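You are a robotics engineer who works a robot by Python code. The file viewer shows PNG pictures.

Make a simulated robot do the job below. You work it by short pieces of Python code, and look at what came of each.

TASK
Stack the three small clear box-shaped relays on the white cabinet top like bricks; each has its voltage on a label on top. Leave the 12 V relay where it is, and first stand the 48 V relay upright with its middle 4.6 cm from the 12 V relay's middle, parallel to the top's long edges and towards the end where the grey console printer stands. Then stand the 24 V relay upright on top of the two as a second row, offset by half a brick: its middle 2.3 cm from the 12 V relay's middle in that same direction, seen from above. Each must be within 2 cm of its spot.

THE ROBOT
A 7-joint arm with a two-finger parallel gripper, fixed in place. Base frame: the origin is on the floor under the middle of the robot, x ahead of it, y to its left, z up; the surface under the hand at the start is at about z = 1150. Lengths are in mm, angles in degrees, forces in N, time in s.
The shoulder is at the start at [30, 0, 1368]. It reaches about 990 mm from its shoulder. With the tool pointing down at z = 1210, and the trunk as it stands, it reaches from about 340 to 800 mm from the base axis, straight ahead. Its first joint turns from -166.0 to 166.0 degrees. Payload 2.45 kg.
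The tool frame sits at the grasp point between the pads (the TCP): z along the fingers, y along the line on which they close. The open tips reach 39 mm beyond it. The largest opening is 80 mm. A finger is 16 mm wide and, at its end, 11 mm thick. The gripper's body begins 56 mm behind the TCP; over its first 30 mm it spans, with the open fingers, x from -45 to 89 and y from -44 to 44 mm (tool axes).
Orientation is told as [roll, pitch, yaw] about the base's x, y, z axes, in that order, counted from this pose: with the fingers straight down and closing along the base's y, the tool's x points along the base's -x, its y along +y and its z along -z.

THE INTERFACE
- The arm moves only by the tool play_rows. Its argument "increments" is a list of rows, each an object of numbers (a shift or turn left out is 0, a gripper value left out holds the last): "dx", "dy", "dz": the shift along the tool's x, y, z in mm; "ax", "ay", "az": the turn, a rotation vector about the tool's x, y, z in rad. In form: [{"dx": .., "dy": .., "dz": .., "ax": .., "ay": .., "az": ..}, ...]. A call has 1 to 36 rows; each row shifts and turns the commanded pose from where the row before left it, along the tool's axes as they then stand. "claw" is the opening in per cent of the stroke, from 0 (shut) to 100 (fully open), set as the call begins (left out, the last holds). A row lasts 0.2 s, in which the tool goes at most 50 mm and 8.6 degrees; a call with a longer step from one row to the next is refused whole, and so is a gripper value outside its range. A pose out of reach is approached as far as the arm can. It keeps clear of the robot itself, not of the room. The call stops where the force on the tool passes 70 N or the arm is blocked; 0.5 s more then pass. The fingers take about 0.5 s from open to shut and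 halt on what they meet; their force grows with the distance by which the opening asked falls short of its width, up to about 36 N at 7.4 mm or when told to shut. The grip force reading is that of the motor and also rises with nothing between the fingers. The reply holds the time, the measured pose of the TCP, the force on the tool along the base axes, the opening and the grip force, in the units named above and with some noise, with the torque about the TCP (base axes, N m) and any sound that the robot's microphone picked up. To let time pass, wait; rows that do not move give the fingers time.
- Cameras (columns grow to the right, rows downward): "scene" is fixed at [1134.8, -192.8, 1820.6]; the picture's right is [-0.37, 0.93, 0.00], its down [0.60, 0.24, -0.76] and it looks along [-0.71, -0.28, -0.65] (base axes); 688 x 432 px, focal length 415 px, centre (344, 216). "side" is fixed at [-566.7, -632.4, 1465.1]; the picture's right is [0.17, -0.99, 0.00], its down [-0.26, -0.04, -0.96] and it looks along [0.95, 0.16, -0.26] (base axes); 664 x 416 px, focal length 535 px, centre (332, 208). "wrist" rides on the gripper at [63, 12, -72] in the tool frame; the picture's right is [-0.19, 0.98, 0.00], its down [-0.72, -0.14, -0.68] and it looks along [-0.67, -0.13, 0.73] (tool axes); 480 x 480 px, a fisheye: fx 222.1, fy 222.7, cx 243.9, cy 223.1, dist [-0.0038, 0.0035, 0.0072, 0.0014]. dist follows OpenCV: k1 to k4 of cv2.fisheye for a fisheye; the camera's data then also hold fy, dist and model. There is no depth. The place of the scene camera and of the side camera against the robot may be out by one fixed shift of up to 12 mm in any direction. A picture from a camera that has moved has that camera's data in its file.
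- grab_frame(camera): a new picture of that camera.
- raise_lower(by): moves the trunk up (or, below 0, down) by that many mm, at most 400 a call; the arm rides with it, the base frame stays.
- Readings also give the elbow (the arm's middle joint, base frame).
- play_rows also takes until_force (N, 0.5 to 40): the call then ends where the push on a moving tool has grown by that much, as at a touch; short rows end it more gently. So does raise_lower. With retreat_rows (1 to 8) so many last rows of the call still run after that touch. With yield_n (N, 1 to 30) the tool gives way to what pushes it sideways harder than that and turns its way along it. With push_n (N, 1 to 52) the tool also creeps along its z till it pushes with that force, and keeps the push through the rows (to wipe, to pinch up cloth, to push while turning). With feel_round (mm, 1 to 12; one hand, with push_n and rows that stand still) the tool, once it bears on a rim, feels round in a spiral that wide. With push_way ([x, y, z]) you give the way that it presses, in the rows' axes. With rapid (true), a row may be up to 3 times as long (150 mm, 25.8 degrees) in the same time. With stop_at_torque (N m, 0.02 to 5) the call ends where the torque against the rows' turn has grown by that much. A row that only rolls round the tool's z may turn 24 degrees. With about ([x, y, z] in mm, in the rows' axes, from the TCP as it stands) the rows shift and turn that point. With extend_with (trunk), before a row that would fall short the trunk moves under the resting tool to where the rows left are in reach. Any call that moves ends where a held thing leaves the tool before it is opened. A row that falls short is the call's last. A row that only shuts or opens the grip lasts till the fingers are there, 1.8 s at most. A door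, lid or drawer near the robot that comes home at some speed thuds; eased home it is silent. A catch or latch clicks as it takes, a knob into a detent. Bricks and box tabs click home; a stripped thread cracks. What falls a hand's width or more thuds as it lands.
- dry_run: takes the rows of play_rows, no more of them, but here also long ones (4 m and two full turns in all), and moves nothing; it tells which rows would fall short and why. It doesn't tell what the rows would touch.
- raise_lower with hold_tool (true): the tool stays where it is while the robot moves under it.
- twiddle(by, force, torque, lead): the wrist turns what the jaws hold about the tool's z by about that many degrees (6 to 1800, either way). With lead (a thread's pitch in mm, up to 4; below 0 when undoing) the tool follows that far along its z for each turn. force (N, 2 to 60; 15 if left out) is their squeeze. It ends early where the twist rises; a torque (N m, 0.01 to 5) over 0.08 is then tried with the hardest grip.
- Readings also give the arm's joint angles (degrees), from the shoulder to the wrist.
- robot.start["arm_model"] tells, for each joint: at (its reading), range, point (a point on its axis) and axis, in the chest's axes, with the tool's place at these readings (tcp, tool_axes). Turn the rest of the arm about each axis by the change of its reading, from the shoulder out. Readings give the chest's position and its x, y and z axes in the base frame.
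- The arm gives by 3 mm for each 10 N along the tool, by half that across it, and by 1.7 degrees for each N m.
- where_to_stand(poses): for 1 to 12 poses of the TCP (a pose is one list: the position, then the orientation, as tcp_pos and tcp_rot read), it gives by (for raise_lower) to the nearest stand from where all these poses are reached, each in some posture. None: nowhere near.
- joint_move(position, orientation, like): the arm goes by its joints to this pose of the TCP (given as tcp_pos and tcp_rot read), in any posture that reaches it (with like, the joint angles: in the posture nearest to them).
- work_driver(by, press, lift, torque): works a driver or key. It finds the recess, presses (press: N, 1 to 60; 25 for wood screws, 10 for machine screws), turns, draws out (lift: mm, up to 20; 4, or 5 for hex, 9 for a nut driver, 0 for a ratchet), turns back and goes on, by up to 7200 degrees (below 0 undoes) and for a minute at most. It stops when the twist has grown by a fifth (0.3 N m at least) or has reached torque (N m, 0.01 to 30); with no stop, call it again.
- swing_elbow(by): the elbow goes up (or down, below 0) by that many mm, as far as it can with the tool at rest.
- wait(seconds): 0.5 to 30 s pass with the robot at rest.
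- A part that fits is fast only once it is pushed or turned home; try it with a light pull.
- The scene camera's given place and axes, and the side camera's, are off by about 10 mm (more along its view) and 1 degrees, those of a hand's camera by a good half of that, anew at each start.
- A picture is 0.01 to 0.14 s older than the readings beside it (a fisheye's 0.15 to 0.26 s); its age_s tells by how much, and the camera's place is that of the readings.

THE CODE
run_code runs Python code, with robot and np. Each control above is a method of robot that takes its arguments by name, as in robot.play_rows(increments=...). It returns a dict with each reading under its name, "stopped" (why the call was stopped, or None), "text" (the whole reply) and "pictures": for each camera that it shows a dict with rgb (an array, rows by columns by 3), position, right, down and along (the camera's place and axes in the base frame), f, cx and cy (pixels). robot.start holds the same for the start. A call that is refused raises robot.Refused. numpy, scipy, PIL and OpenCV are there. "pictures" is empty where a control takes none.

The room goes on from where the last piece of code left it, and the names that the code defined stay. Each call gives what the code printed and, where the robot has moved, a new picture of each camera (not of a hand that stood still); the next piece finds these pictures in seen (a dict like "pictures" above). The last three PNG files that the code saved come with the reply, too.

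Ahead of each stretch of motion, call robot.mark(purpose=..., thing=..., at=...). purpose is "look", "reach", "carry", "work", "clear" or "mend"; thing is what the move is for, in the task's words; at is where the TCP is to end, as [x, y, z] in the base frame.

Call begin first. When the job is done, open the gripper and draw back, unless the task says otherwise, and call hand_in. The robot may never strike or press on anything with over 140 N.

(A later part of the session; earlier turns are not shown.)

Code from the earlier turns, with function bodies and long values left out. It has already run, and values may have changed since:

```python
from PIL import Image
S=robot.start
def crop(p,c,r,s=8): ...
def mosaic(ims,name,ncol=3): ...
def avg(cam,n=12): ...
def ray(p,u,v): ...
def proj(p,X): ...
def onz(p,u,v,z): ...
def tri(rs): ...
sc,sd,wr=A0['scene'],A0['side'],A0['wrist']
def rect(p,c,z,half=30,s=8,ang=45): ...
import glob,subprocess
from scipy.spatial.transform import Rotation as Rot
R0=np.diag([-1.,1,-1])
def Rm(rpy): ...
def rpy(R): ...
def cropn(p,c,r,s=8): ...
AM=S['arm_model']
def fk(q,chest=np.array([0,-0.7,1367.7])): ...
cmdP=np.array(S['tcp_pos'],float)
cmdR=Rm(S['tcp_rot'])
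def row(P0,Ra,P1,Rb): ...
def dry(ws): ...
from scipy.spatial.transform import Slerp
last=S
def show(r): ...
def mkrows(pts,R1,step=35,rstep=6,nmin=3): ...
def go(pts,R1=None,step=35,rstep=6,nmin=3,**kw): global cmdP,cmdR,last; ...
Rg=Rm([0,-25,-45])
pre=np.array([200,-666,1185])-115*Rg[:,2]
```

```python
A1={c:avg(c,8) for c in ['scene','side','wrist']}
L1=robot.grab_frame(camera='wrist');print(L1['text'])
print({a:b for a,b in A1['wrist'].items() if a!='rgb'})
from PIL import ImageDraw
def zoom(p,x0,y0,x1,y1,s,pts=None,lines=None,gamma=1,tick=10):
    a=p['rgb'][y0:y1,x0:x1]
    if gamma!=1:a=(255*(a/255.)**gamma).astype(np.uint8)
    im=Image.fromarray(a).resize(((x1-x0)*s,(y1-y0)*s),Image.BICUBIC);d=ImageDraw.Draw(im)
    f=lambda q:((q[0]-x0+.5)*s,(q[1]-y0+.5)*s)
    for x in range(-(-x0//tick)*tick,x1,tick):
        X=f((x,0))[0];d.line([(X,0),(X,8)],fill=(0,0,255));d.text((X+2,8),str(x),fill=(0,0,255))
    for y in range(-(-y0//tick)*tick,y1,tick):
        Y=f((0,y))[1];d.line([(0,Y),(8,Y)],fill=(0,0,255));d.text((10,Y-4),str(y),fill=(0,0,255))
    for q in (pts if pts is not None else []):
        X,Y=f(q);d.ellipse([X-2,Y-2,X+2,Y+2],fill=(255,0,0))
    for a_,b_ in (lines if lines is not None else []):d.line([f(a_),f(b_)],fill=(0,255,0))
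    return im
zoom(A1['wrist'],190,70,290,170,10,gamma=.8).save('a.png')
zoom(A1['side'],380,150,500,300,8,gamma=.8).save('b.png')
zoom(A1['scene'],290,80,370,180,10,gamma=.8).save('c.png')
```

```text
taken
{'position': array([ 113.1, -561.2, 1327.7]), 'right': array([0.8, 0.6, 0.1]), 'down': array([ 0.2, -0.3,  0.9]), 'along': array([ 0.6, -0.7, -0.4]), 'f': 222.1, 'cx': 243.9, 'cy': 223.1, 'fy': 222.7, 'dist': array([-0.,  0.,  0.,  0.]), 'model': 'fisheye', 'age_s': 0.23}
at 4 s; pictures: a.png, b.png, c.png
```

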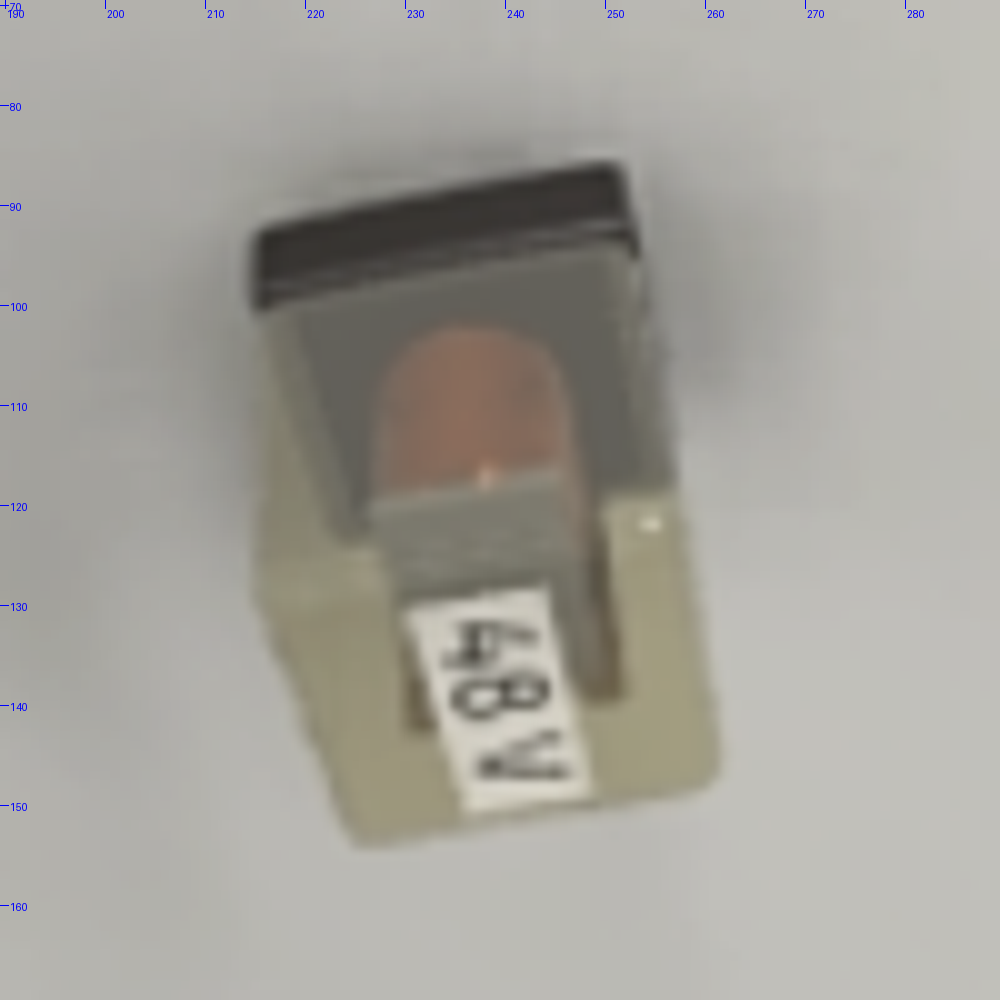

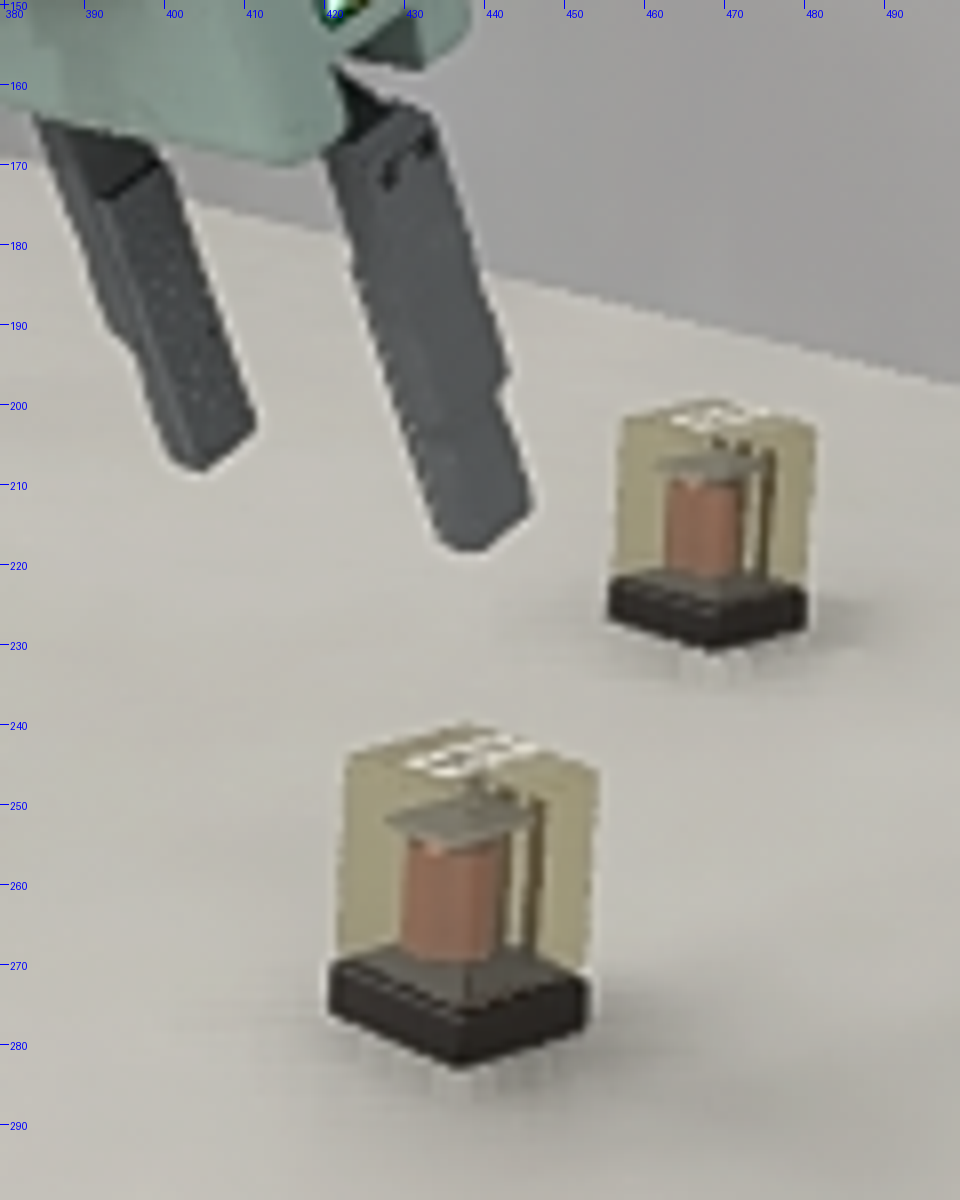

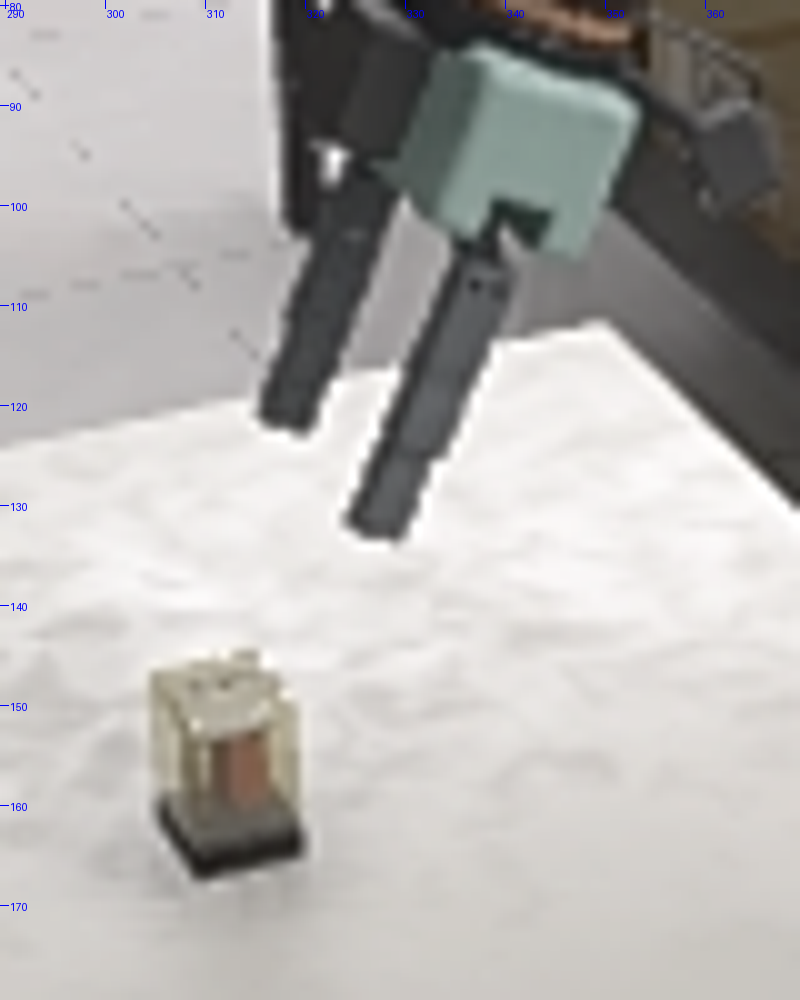

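```python
mosaic([zoom(sc,223,186,263,226,12,gamma=.8,tick=5),zoom(sc,334,267,374,307,12,gamma=.8,tick=5),zoom(sd,291,172,331,212,12,gamma=.8,tick=5),zoom(wr,32,159,72,199,12,gamma=.8,tick=5),zoom(wr,192,180,232,220,12,gamma=.8,tick=5),zoom(A1['wrist'],325,180,365,220,12,gamma=.8,tick=5)],'a.png')
mosaic([zoom(wr,130,160,200,230,8,gamma=.55),zoom(wr,295,135,365,205,8,gamma=.55),zoom(A1['wrist'],140,160,210,230,8,gamma=.55),zoom(A1['wrist'],280,140,350,210,8,gamma=.55)],'b.png',2)
def enh(p,x0,y0,x1,y1,s,lo,hi,**k):
    q=dict(p);q['rgb']=np.clip((p['rgb'].astype(float)-lo)/(hi-lo)*255,0,255).astype(np.uint8);return zoom(q,x0,y0,x1,y1,s,**k)
mosaic([enh(A1['side'],415,265,460,295,16,120,200,tick=5),enh(A1['side'],445,212,490,242,16,120,200,tick=5),enh(A1['scene'],332,282,377,312,16,60,200,tick=5),enh(A1['scene'],222,198,267,228,16,100,200,tick=5)],'c.png',2)
```

```text
at 4 s; pictures: a.png, b.png, c.png
```

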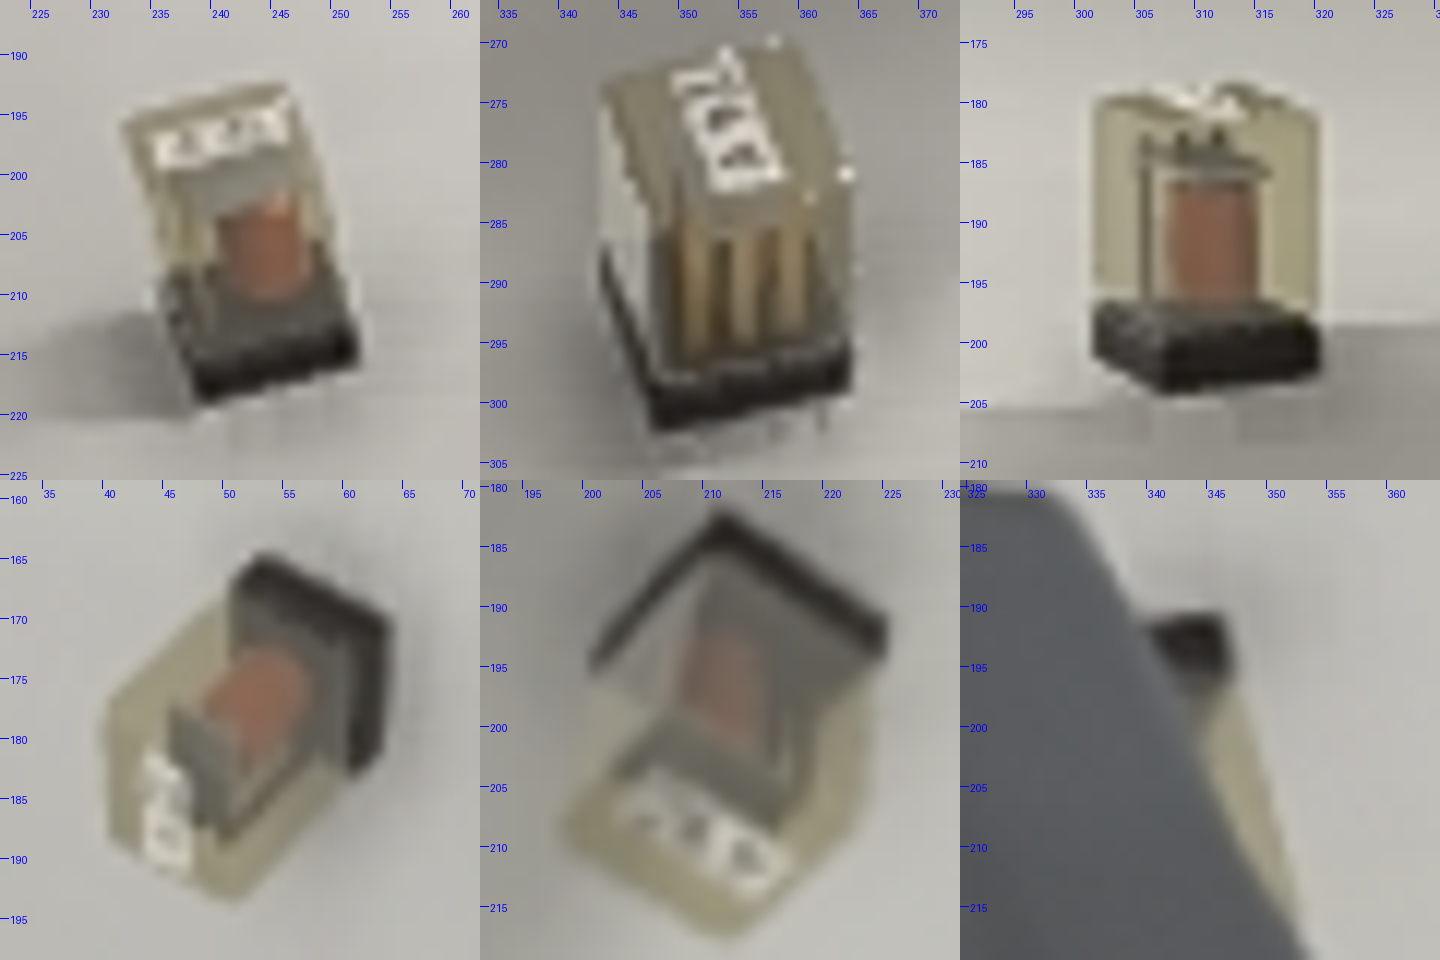

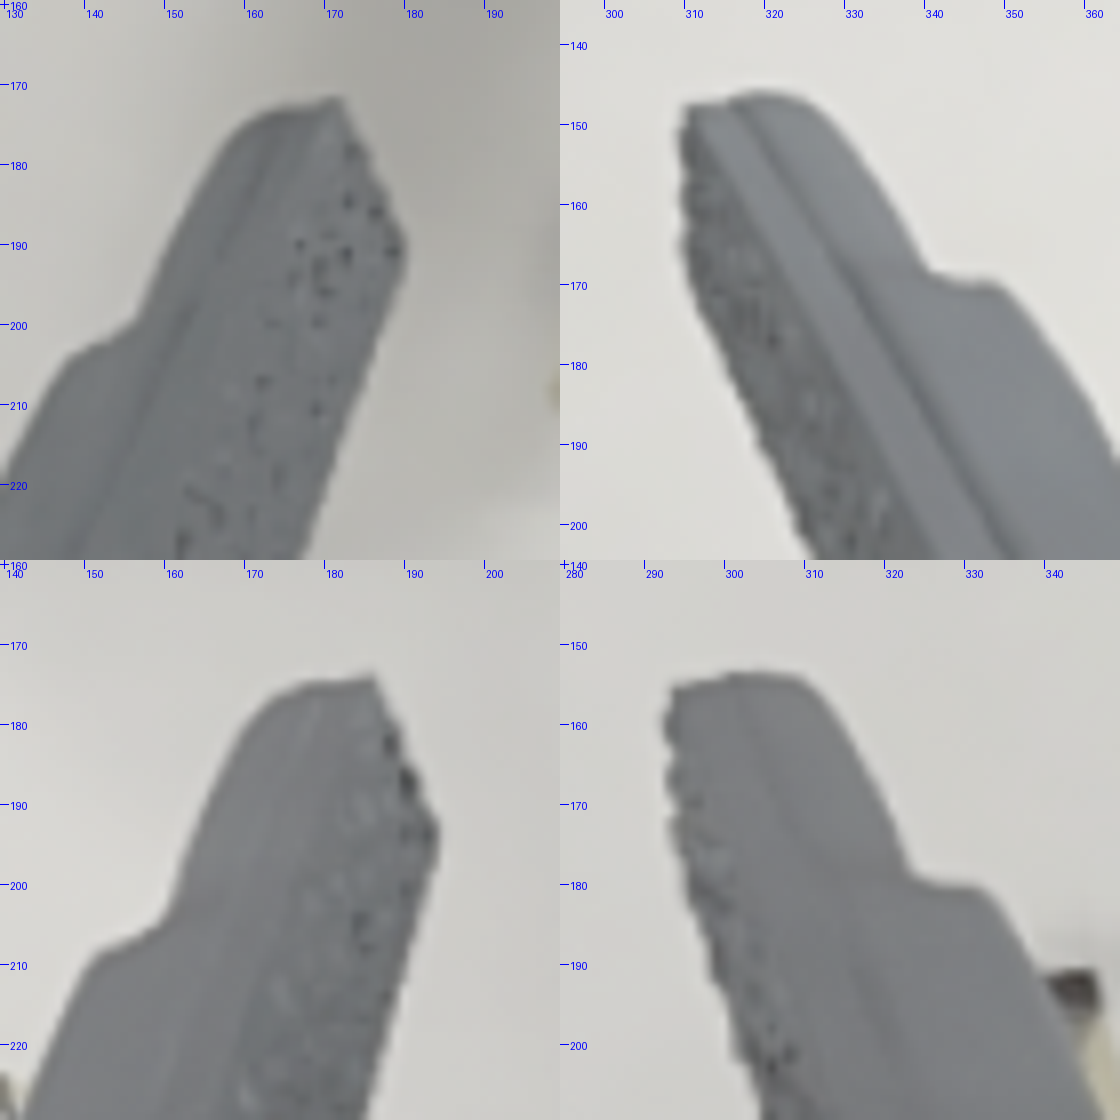

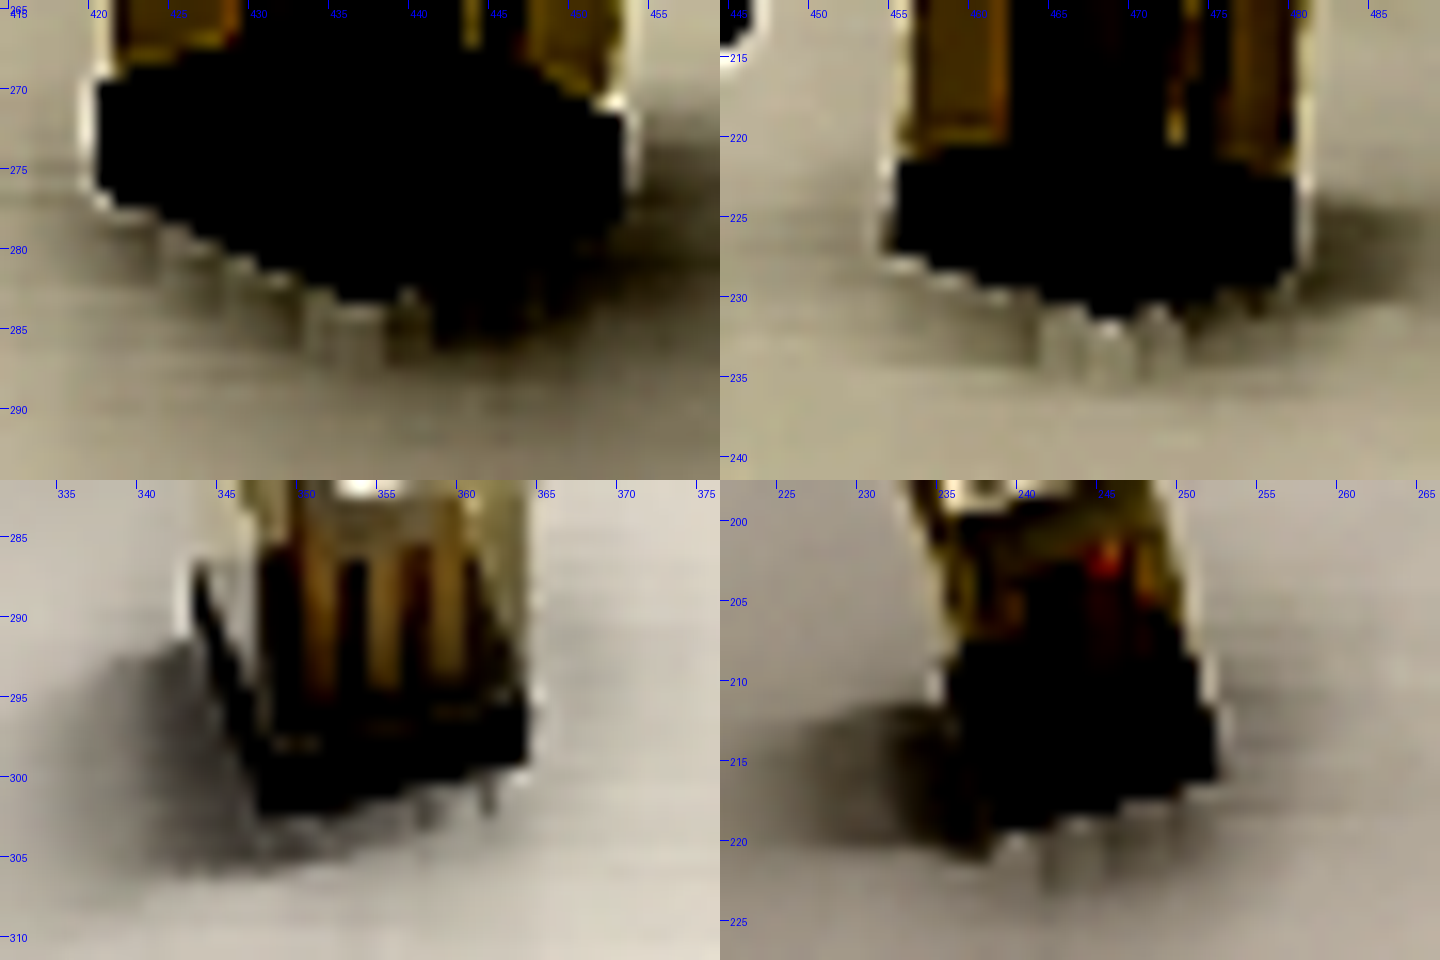

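```python
from scipy.optimize import least_squares
np.set_printoptions(precision=2,suppress=True)
T0=(np.array(S['tcp_pos']),Rm(S['tcp_rot']));T1=(np.array(last['tcp_pos']),Rm(last['tcp_rot']))
def camM(p): return np.array([p['right'],p['down'],p['along']]).T
print(T0[1].T@(S['pictures']['wrist']['position']-T0[0]),T1[1].T@(A1['wrist']['position']-T1[0]))
Mw=T0[1].T@camM(S['pictures']['wrist']);print(Mw.round(4).tolist(),(T1[1].T@camM(A1['wrist'])).round(4).tolist())
Mw=Rot.from_matrix([Mw,T1[1].T@camM(A1['wrist'])]).mean().as_matrix()
pw=(T0[1].T@(S['pictures']['wrist']['position']-T0[0])+T1[1].T@(A1['wrist']['position']-T1[0]))/2
def toolof(p):
    R=Rot.from_matrix(camM(p)@Mw.T).as_matrix();return p['position']-R@pw,R
views={'sc':('sc',sc),'sd':('sd',sd),'w0':('w',wr),'w1':('w',A1['wrist'])}
TT={0:toolof(wr),1:toolof(A1['wrist'])};GW={0:80.2,1:58.1}
obs=[]
def O(v,k,l,sig=.5):
    for a in l: obs.append((v,('r',k)+a[:3],a[3:],sig))
O('sd','A',[(-1,1,'t',422.2,244),(1,1,'t',437.7,240),(1,-1,'t',454.6,245.6),(-1,1,'b',420.4,276.5),(-1,-1,'b',437.2,283.2),(1,-1,'b',453.2,277.8)])
O('sd','B',[(-1,1,'t',457.2,201.5),(1,1,'t',469,199.3),(1,-1,'t',481.5,202.5),(-1,1,'b',455.3,226.8),(-1,-1,'b',468.3,230.8),(1,-1,'b',480.2,228)])
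O('sc','B',[(1,-1,'t',232.3,195.7),(-1,-1,'t',246.3,192),(1,1,'b',238.8,219.5),(-1,1,'b',252.6,216)])
O('sc','A',[(1,-1,'t',304.3,146.5),(-1,-1,'t',315.3,144.3),(1,1,'b',309.2,167.6),(-1,1,'b',320.2,165)])
O('w0','B',[(-1,-1,'b',53.3,164),(-1,1,'b',64.4,170.3),(1,1,'b',63.3,181.5),(1,1,'t',50.7,194.3),(1,-1,'t',40.3,188.5),(-1,-1,'t',39.8,177)],.7)
O('w1','A',[(-1,-1,'b',214.7,92.3),(-1,1,'b',251.7,85.2),(1,-1,'t',224.7,155),(1,1,'t',262,148),(-1,-1,'t',214.3,129.5)],.7)
O('w1','B',[(-1,1,'b',346.5,190.4)],.7)
O('sc','C',[(-1,-1,'t',343.3,273.3),(-1,1,'t',359.6,269.8),(1,-1,'b',347.8,302.8),(1,1,'b',364.4,299),(1,1,'t',364.5,281)])
O('sd','C',[(1,1,'t',301.4,179.5),(-1,-1,'t',320.5,180.5),(1,1,'b',301.4,201.3),(-1,1,'b',307.3,204.6),(-1,-1,'b',320.5,202.8)])
O('w0','C',[(-1,1,'b',211.5,181.6),(1,1,'b',225.6,191),(-1,-1,'b',200.5,193),(1,-1,'t',212.3,218.2),(-1,-1,'t',197.5,209),(1,1,'t',223.5,207.5)],.7)
def F(v,i,l,sig):
    for a in l: obs.append((v,('f',i)+a[:3],a[3:],sig))
F('w0',0,[(1,-1,0,172,171.5),(-1,-1,0,180.3,190),(1,1,0,309.7,147.5),(-1,1,0,309.5,167)],1.)
F('w1',1,[(1,-1,0,186.2,174),(-1,-1,0,194.5,193),(1,1,0,293.2,155.5),(-1,1,0,293.2,174)],1.)
F('sd',0,[(0,1,5,222.8,101.2),(0,-1,5,267.8,101.5)],.6);F('sc',0,[(0,-1,5,409,154.3),(0,1,5,457.5,163)],1.5)
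F('sd',1,[(0,1,5,406,205),(0,-1,5,440.5,215.7)],.8);F('sc',1,[(0,-1,5,318,121.5),(0,1,5,327,132.2)],.8)
par={'sc':np.zeros(6),'sd':np.zeros(6),'w':np.zeros(6),'sh':np.zeros(3),'A':np.array([200,-666,-45.]),'B':np.array([470,-730,-45.]),'C':np.array([610,-383,38.]),'dim':np.array([35,35,35,35,1202,1157.]),'tip':np.array([39,45.]),'fx':np.array([0,8.])}
def cam(v,P):
    k,p=views[v];q=dict(p);M=camM(p);c=P[k]
    q['position']=p['position']+M@c[:3]+(P['sh'] if k!='w' else 0)
    M=M@Rot.from_rotvec(np.radians(c[3:])).as_matrix();q['right'],q['down'],q['along']=M.T
    return q
def pt(d,P):
    if d[0]=='r':
        _,k,sx,sy,l=d;x,y,a=P[k][:3];a=np.radians(a);D=P['dim'];dz=P[k][3] if len(P[k])>3 else 0
        lx,ly,z=(D[0],D[1],D[4]) if l=='t' else (D[2],D[3],D[5])
        return np.array([x+sx*lx/2*np.cos(a)-sy*ly/2*np.sin(a),y+sx*lx/2*np.sin(a)+sy*ly/2*np.cos(a),z+dz])
    _,i,sx,sy,o=d;p,R=TT[i]
    return p+R@np.array([P['fx'][0]+sx*P['fx'][1],sy*(GW[i]/2+o),P['tip'][i]])
def solve(verbose=True):
    global par
    ks=list(par);sz=np.cumsum([0]+[len(par[k]) for k in ks])
    un=lambda x:{k:x[sz[i]:sz[i+1]] for i,k in enumerate(ks)}
    def res(x):
        P=un(x);cs={v:cam(v,P) for v in views}
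        r=[(proj(cs[v],pt(d,P))-np.array(uv))/s for v,d,uv,s in obs]
        r+=[P['sc']/[7,7,12,.8,.8,.8],P['sd']/[7,7,12,.8,.8,.8],P['w']/[4,4,6,.5,.5,.5],P['sh']/7,[(P['tip'][0]-39)/.7,P['fx'][0]/.3,(P['fx'][1]-8)/.5]]
        return np.concatenate(r)
    s=least_squares(res,np.concatenate([par[k] for k in ks]),loss='soft_l1',f_scale=2,x_scale='jac');par=un(s.x)
    sd_=un(np.sqrt(np.diag(np.linalg.pinv(s.jac.T@s.jac))))
    for k in ks:print(k,par[k],'+-',sd_[k])
    rr=s.fun[:2*len(obs)].reshape(-1,2);print('rms',rr.std())
    for o,e in zip(obs,rr):
        if np.abs(e).max()>2:print(o,e)
solve()
```

```text
[ 63.5   13.35 -72.05] [ 62.85  11.78 -72.1 ]
[[-0.1931, -0.7184, -0.6683], [0.9812, -0.1382, -0.1349], [0.0045, -0.6818, 0.7315]] [[-0.1937, -0.7176, -0.669], [0.981, -0.1418, -0.1323], [0.0001, -0.6819, 0.7314]]
sc [ 2.77 -1.76  2.46 -0.08 -0.31  0.85] +- [5.15 5.09 6.74 0.22 0.22 0.22]
sd [  2.27   0.51 -13.08  -0.12  -0.12  -0.08] +- [4.95 4.76 6.38 0.15 0.2  0.12]
w [ 2.34  2.78  0.11 -0.08 -0.07 -0.13] +- [0.48 0.86 0.94 0.26 0.19 0.13]
sh [-6.82 -1.    1.34] +- [5.69 4.4  4.66]
A [ 198.76 -668.59  -44.63] +- [0.72 0.82 0.69]
B [ 470.07 -734.53  -46.1 ] +- [1.88 1.58 1.09]
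C [ 613.67 -383.47   37.42] +- [1.79 1.   0.93]
dim [  33.34   33.81   34.51   34.74 1200.44 1148.06] +- [0.59 0.52 0.67 0.56 1.15 1.32]
tip [38.84 31.91] +- [0.69 1.01]
fx [0.1  6.72] +- [0.3  0.26]
rms 0.5473395928922317
('w1', ('f', 1, -1, 1, 0), (293.2, 174), 1.0) [0.33 2.54]
at 4 s; pictures: none, as the robot has not moved
```

```python
print(TT[1][0],rpy(TT[1][1]),TT[0][0],rpy(TT[0][1]))
h=np.array([1,-1,0])/2**.5;u=np.array([1,1,0])/2**.5;Z=np.array([0,0,1.])
tip=np.r_[par['A'][:2],1183]+3.5*h
g=tip-24.4*Rg[:,2]-(TT[1][0]-cmdP)*0.7
robot.mark(purpose='reach',thing='48 V relay',at=g.round().tolist())
r=go([g],step=20);print(g)
```

```text
[ 166.56 -632.09 1289.48] [ -0.27 -25.23 -44.62] [ 441.04 -289.24 1431.98] [0.08 0.03 0.02]
{'stopped': None, 'time': 6.0, 'tcp_pos': [193.9, -663.8, 1206.7], 'tcp_rot': [-0.4, -25.2, -44.6], 'wrist_force': [-0.5, -0.4, -0.4], 'moment': [-0.03, -0.02, -0.02], 'grip_width': 58.1, 'gripper_force': 0.0, 'joint angles': [77.2, 45.4, -4.6, 89.2, 37.2, 29.2, -65.4], 'elbow': [96.6, -309.1, 1624.5], 'chest position': [-0.2, -0.9, 1367.7]}
[ 193.29 -663.45 1204.93]
at 6 s; pictures: scene, wrist, side
```

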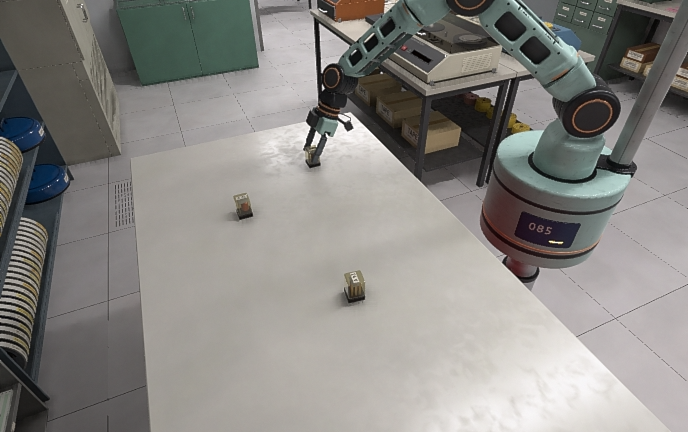

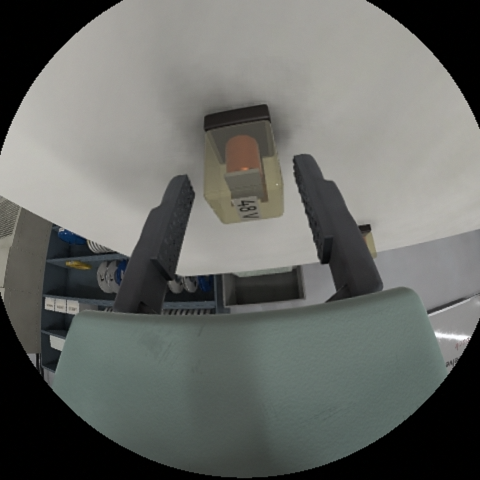

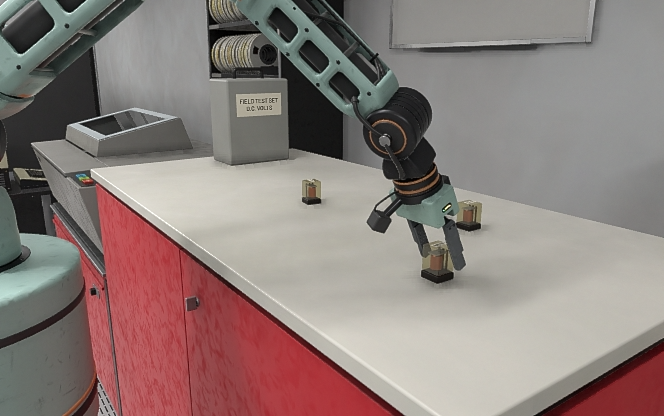

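```python
def avg(cam,n=8):
    fr=[robot.grab_frame(camera=cam)['pictures'][cam] for _ in range(n)]
    p=dict(fr[-1]); p['rgb']=np.mean([f['rgb'].astype(float) for f in fr],0).round().astype(np.uint8)
    for k in ['position','right','down','along']:p[k]=np.mean([f[k] for f in fr],0)
    return p
A2={c:avg(c,8) for c in ['scene','side','wrist']}
views['w2']=('w',A2['wrist']);t=toolof(A2['wrist']);print(t[0],rpy(t[1]))
def corners(v,k): 
    c=cam(v,par);return [proj(c,pt(('r',k,sx,sy,l),par)) for sx in(-1,1) for sy in(-1,1) for l in 'tb']
zoom(A2['wrist'],170,85,320,235,7,pts=corners('w2','A'),gamma=.8).save('a.png')
mosaic([zoom(A2['wrist'],340,210,400,270,10,pts=corners('w2','B'),gamma=.8),zoom(A2['side'],410,230,470,290,10,gamma=.8)],'b.png',2)
enh(A2['wrist'],190,85,290,130,12,70,170).save('c.png')
```

```text
[ 194.18 -664.78 1205.96] [ -0.25 -25.16 -44.68]
at 6 s; pictures: a.png, b.png, c.png
```

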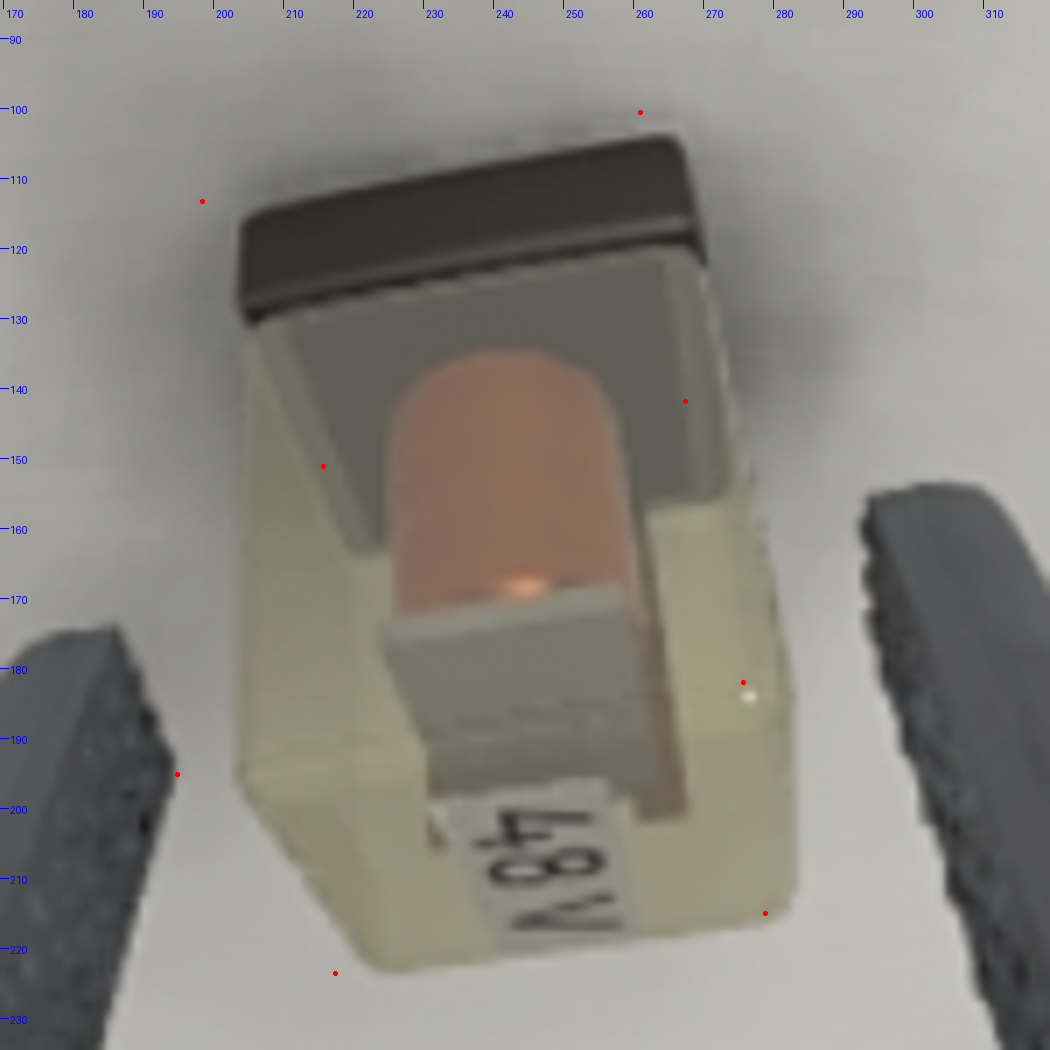

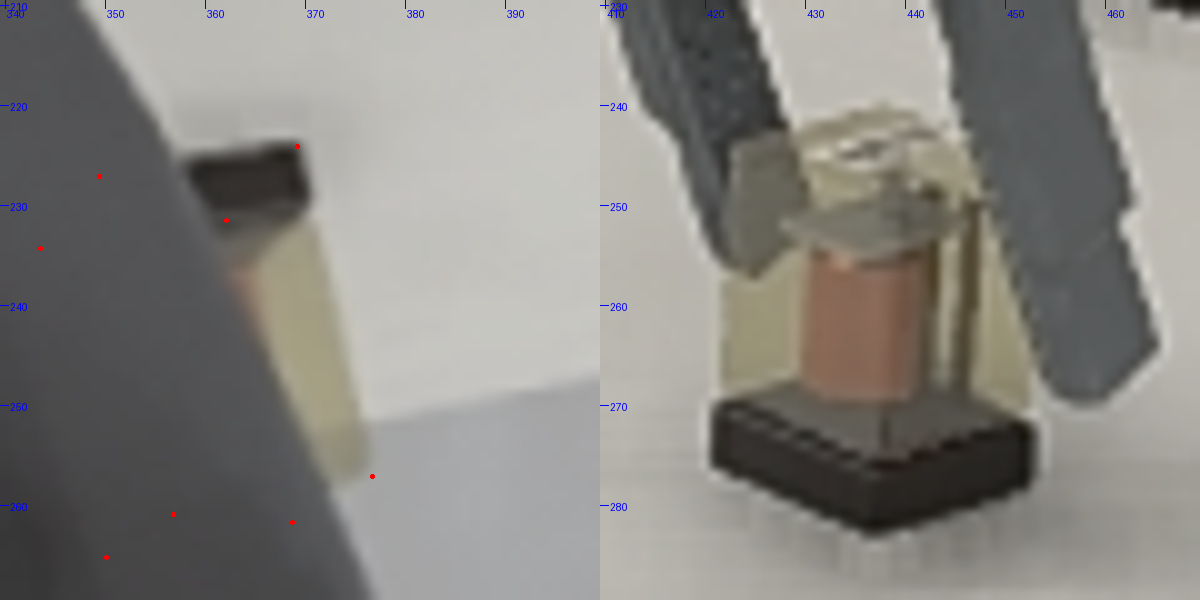

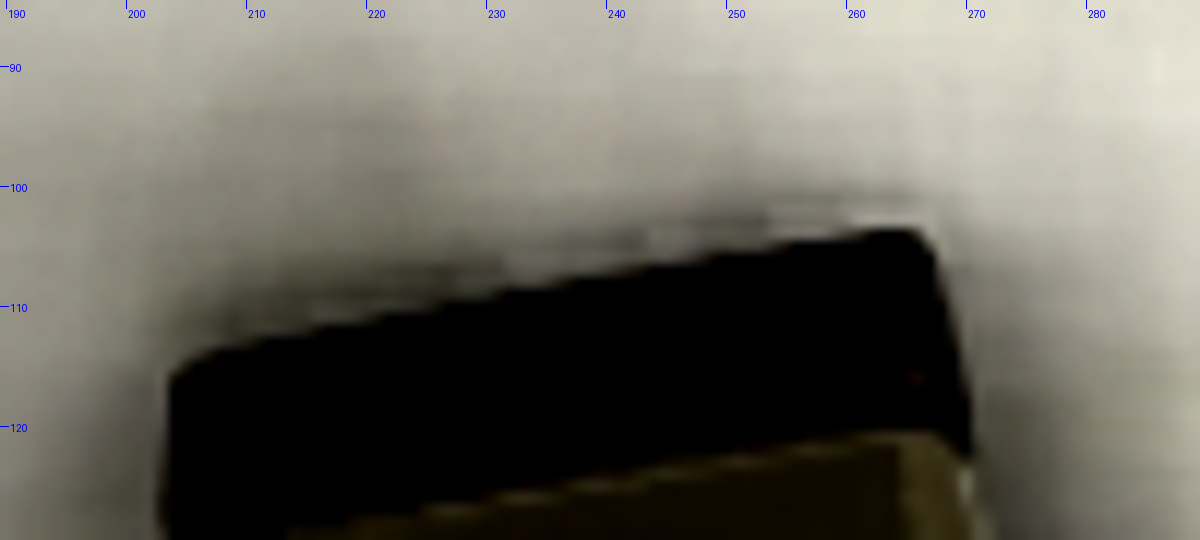

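```python
TT[2]=toolof(A2['wrist']);GW[2]=58.1
O('w2','A',[(-1,-1,'b',203.8,115),(-1,1,'b',267,102.8),(1,-1,'t',222,224.3),(1,1,'t',283.8,215.5),(-1,-1,'t',202.8,196.5),(-1,1,'t',283,183.5)],.7)
O('w2','B',[(-1,1,'b',369.5,223.5),(-1,1,'t',376.7,257)],.7)
F('sd',2,[(0,-1,5,460.8,267.2)],.8)
TIPI={0:0,1:1,2:1}
for i in range(3):par['e%d'%i]=np.zeros(6)
def tool(i,P):
    p,R=TT[i];e=P['e%d'%i];return p+e[:3],Rot.from_rotvec(np.radians(e[3:])).as_matrix()@R
def cam(v,P):
    k,p=views[v];q=dict(p);c=P[k]
    if k=='w':
        t,R=tool(int(v[1:]),P);M=R@Mw;pos=t+R@pw
    else:M=camM(p);pos=p['position']+P['sh']
    q['position']=pos+M@c[:3]
    M=M@Rot.from_rotvec(np.radians(c[3:])).as_matrix();q['right'],q['down'],q['along']=M.T
    return q
pt0=pt
def pt(d,P):
    if d[0]=='r':return pt0(d,P)
    _,i,sx,sy,o=d;p,R=tool(i,P)
    return p+R@np.array([P['fx'][0]+sx*P['fx'][1],sy*(GW[i]/2+o),P['tip'][TIPI[i]]])
def solve():
    global par
    ks=list(par);sz=np.cumsum([0]+[len(par[k]) for k in ks])
    un=lambda x:{k:x[sz[i]:sz[i+1]] for i,k in enumerate(ks)}
    def res(x):
        P=un(x);cs={v:cam(v,P) for v in views}
        r=[(proj(cs[v],pt(d,P))-np.array(uv))/s for v,d,uv,s in obs]
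        r+=[P['sc']/[7,7,12,.8,.8,.8],P['sd']/[7,7,12,.8,.8,.8],P['w']/[4,4,6,.5,.5,.5],P['sh']/7,[(P['tip'][0]-39)/.7,P['fx'][0]/.3,(P['fx'][1]-8)/.5]]
        r+=[P[k]/[1,1,1,.2,.2,.2] for k in ks if k[0]=='e']
        return np.concatenate(r)
    s=least_squares(res,np.concatenate([par[k] for k in ks]),loss='soft_l1',f_scale=2,x_scale='jac');par=un(s.x)
    sd_=un(np.sqrt(np.diag(np.linalg.pinv(s.jac.T@s.jac))))
    for k in ks:print(k,par[k],'+-',sd_[k])
    rr=s.fun[:2*len(obs)].reshape(-1,2);print('rms',rr.std())
    for o,e in zip(obs,rr):
        if np.abs(e).max()>2:print(o,e)
solve()
p,R=tool(2,par);print('A in tool',R.T@(np.r_[par['A'][:2],par['dim'][4]-9]-p),rpy(R),p)
```

```text
sc [ 1.3  -1.94  4.96 -0.02 -0.16  0.79] +- [5.34 5.01 6.96 0.21 0.24 0.22]
sd [ 1.56  0.61 -7.24 -0.03 -0.13 -0.08] +- [5.06 4.76 6.29 0.14 0.2  0.12]
w [ 1.52  2.59 -0.13 -0.21  0.27  0.03] +- [0.59 0.81 0.92 0.23 0.24 0.17]
sh [-5.3  -1.68  0.43] +- [5.46 4.39 4.64]
A [ 200.19 -667.15  -44.86] +- [1.   0.99 0.47]
B [ 471.31 -732.67  -46.21] +- [1.98 1.54 1.1 ]
C [ 614.43 -383.59   37.43] +- [2.04 1.33 0.93]
dim [  33.05   33.69   34.16   34.79 1201.03 1149.13] +- [0.48 0.36 0.64 0.42 1.14 1.29]
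tip [38.92 32.05] +- [0.69 1.02]
fx [0.05 6.73] +- [0.3  0.26]
e0 [ 0.17 -0.96 -0.12 -0.21 -0.    0.  ] +- [0.96 1.05 0.83 0.18 0.18 0.17]
e1 [ 0.98  0.83  0.12  0.06 -0.05  0.09] +- [0.87 0.81 0.74 0.19 0.17 0.18]
e2 [-1.07  0.14 -0.01  0.01 -0.02  0.11] +- [0.88 0.78 0.75 0.18 0.16 0.17]
rms 0.5320463305854534
('w1', ('f', 1, -1, 1, 0), (293.2, 174), 1.0) [0.21 2.38]
A in tool [-0.24  3.26 15.48] [ -0.23 -25.16 -44.58] [ 193.11 -664.65 1205.95]
at 6 s; pictures: none, as the robot has not moved
```

```python
g=cmdP+3.0*u
robot.mark(purpose='reach',thing='48 V relay',at=g.round().tolist())
r=go([g],nmin=2,claw=56)
r=robot.play_rows(increments=[{}],claw=37);show(r)
A3={c:avg(c,8) for c in ['scene','side','wrist']};t=toolof(A3['wrist']);print(t[0],rpy(t[1]))
zoom(A3['wrist'],170,85,320,235,7,gamma=.7).save('a.png')
zoom(A3['side'],410,220,480,290,12,gamma=.8).save('b.png')
```

```text
{'stopped': None, 'time': 6.9, 'tcp_pos': [195.9, -662.4, 1205.7], 'tcp_rot': [-0.4, -25.2, -44.6], 'wrist_force': [0.5, 0.4, 0.8], 'moment': [-0.01, -0.01, 0.01], 'grip_width': 45.0, 'gripper_force': 0.0, 'joint angles': [77.0, 45.2, -4.5, 89.7, 37.2, 28.9, -65.3], 'elbow': [98.7, -307.8, 1626.3], 'chest position': [-0.2, -0.9, 1367.7]}
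{'stopped': None, 'time': 8.5, 'tcp_pos': [195.5, -662.4, 1205.7], 'tcp_rot': [-0.4, -25.1, -44.6], 'wrist_force': [0.1, 0.5, 0.4], 'moment': [0.03, 0.01, 0.01], 'grip_width': 36.2, 'gripper_force': 27.6, 'joint angles': [77.0, 45.2, -4.6, 89.6, 37.2, 29.0, -65.3], 'elbow': [98.7, -307.8, 1626.3], 'chest position': [-0.2, -1.0, 1367.7]}
[ 195.76 -660.88 1205.89] [ -0.23 -25.11 -44.6 ]
at 8 s; pictures: scene, wrist, side, a.png, b.png
```

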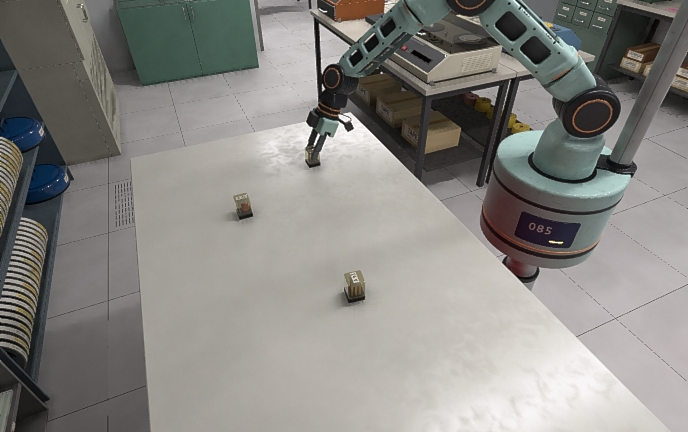

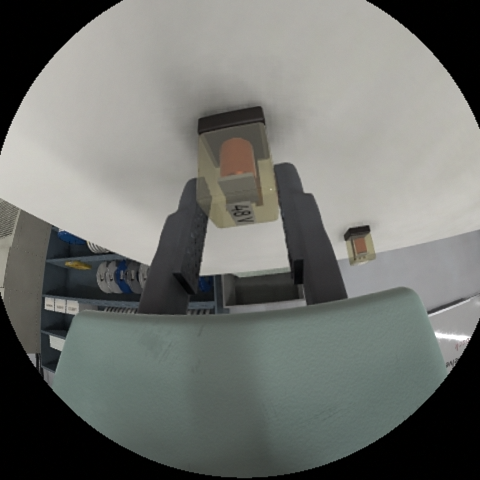

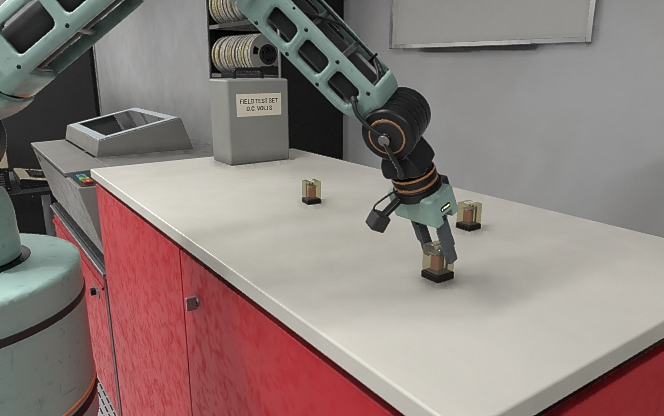

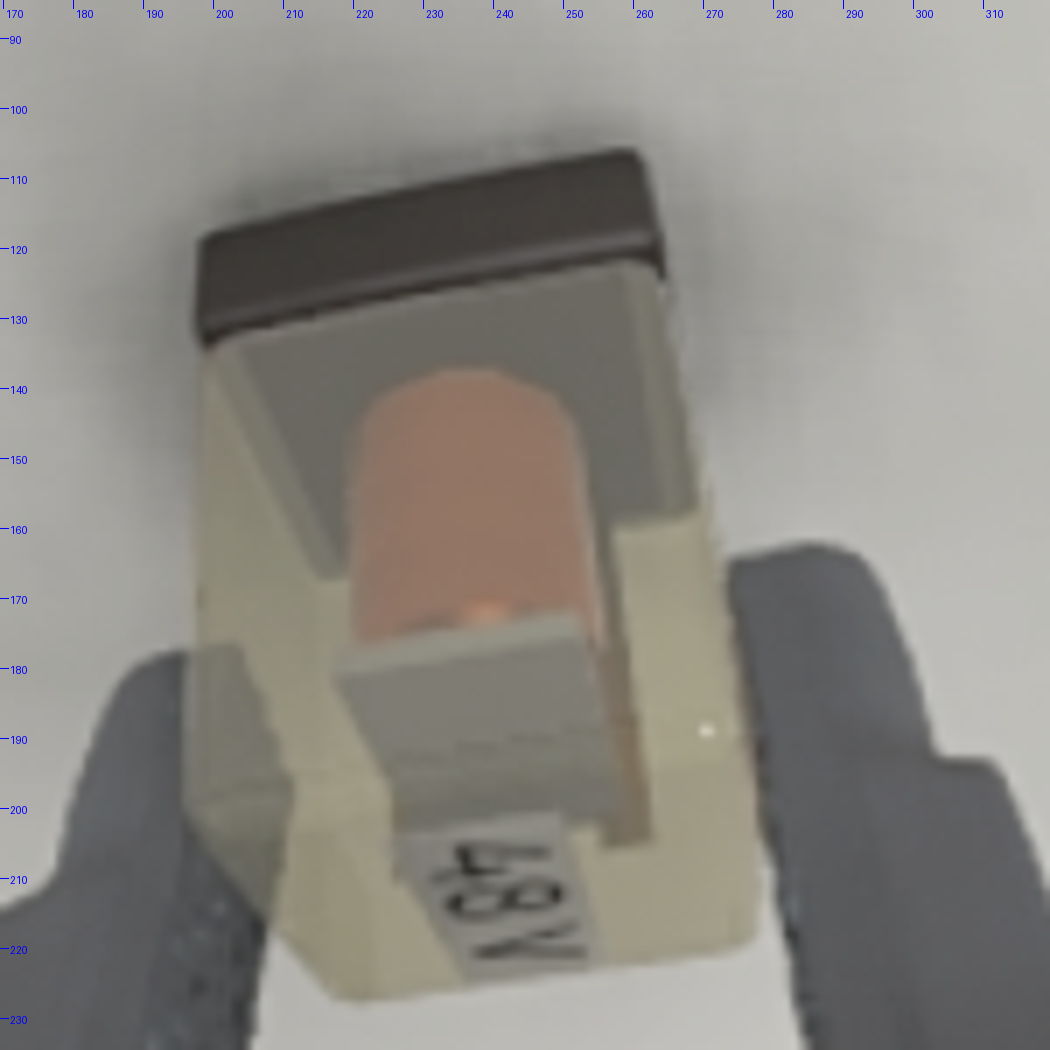

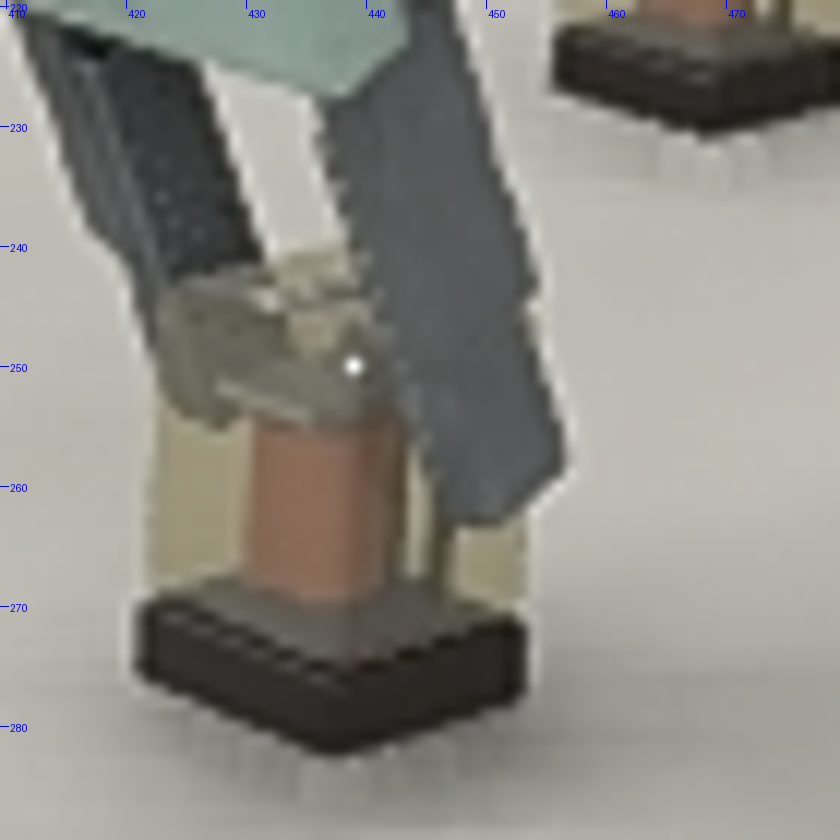

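```python
gA=cmdP.copy();offA=gA-np.r_[par['A'][:2],0]
Bc=np.r_[par['B'][:2],0]
pl=Bc+offA+54*u
pre=pl+45*Z-8*h
ctrl=[cmdP+80*Z+15*u,pl-110*h+85*Z+5*u,pre]
rows,path=mkrows(ctrl,Rg,35)
print(np.c_[(path-offA-Bc)@u,(path-offA-Bc)@h,(path-offA)[:,2]].round())
robot.mark(purpose='carry',thing='48 V relay',at=pre.round().tolist())
r=go(ctrl,Rg,step=35)
A4={c:avg(c,8) for c in ['scene','side','wrist']};t=toolof(A4['wrist']);print(cmdP,t[0],rpy(t[1]))
def addview(i,A,gw):
    views['w%d'%i]=('w',A['wrist']);TT[i]=toolof(A['wrist']);GW[i]=gw;par['e%d'%i]=np.zeros(6)
addview(4,A4,r['grip_width'])
zoom(A4['wrist'],100,85,300,245,6,pts=corners('w4','B'),gamma=.7).save('a.png')
zoom(A4['side'],420,165,500,245,12,gamma=.8).save('b.png')
```

```text
[[-144. -238.    4.]
 [-140. -236.   16.]
 [-129. -230.   30.]
 [-112. -220.   44.]
 [ -90. -204.   55.]
 [ -65. -185.   62.]
 [ -40. -163.   67.]
 [ -16. -139.   69.]
 [   7. -114.   69.]
 [  26.  -88.   66.]
 [  40.  -64.   62.]
 [  49.  -42.   56.]
 [  53.  -24.   51.]
 [  54.  -12.   47.]
 [  54.   -8.   45.]]
{'stopped': 'stopped in row 10: the held thing left the tool; the commanded pose is now the measured one', 'time': 11.2, 'tcp_pos': [415.7, -643.9, 1273.1], 'tcp_rot': [0.0, -25.1, -44.7], 'wrist_force': [0.0, 0.9, -0.1], 'moment': [-0.01, -0.01, 0.01], 'grip_width': 30.6, 'gripper_force': 0.1, 'joint angles': [52.6, 48.1, -14.6, 73.2, 28.7, 38.2, -34.8], 'elbow': [221.2, -265.2, 1611.1], 'chest position': [0.0, -0.9, 1367.7]}
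time: 11.2
tcp_pos: [415.7, -643.9, 1273.1]
tcp_rot: [0.0, -25.1, -44.7]
wrist_force: [0.0, 0.9, -0.1]
moment: [-0.01, -0.01, 0.01]
grip_width: 30.6
gripper_force: 0.1
joint angles: [52.6, 48.1, -14.6, 73.2, 28.7, 38.2, -34.8]
elbow: [221.2, -265.2, 1611.1]
joints allow a turn about the tool's z of: [220.0, -190.0]
trunk travel left (down, up): [-397.0, 143.0]
chest position: [0.0, -0.9, 1367.7]
chest axes: [[1.0, 0.0001, -0.0004], [-0.0001, 1.0, 0.0002], [0.0004, -0.0002, 1.0]]
stopped in row 10: the held thing left the tool; the commanded pose is now the measured one
[ 415.7 -643.9 1273.1] [ 417.13 -644.01 1273.41] [  0.17 -25.11 -44.78]
at 11 s; pictures: scene, wrist, side, a.png, b.png
```

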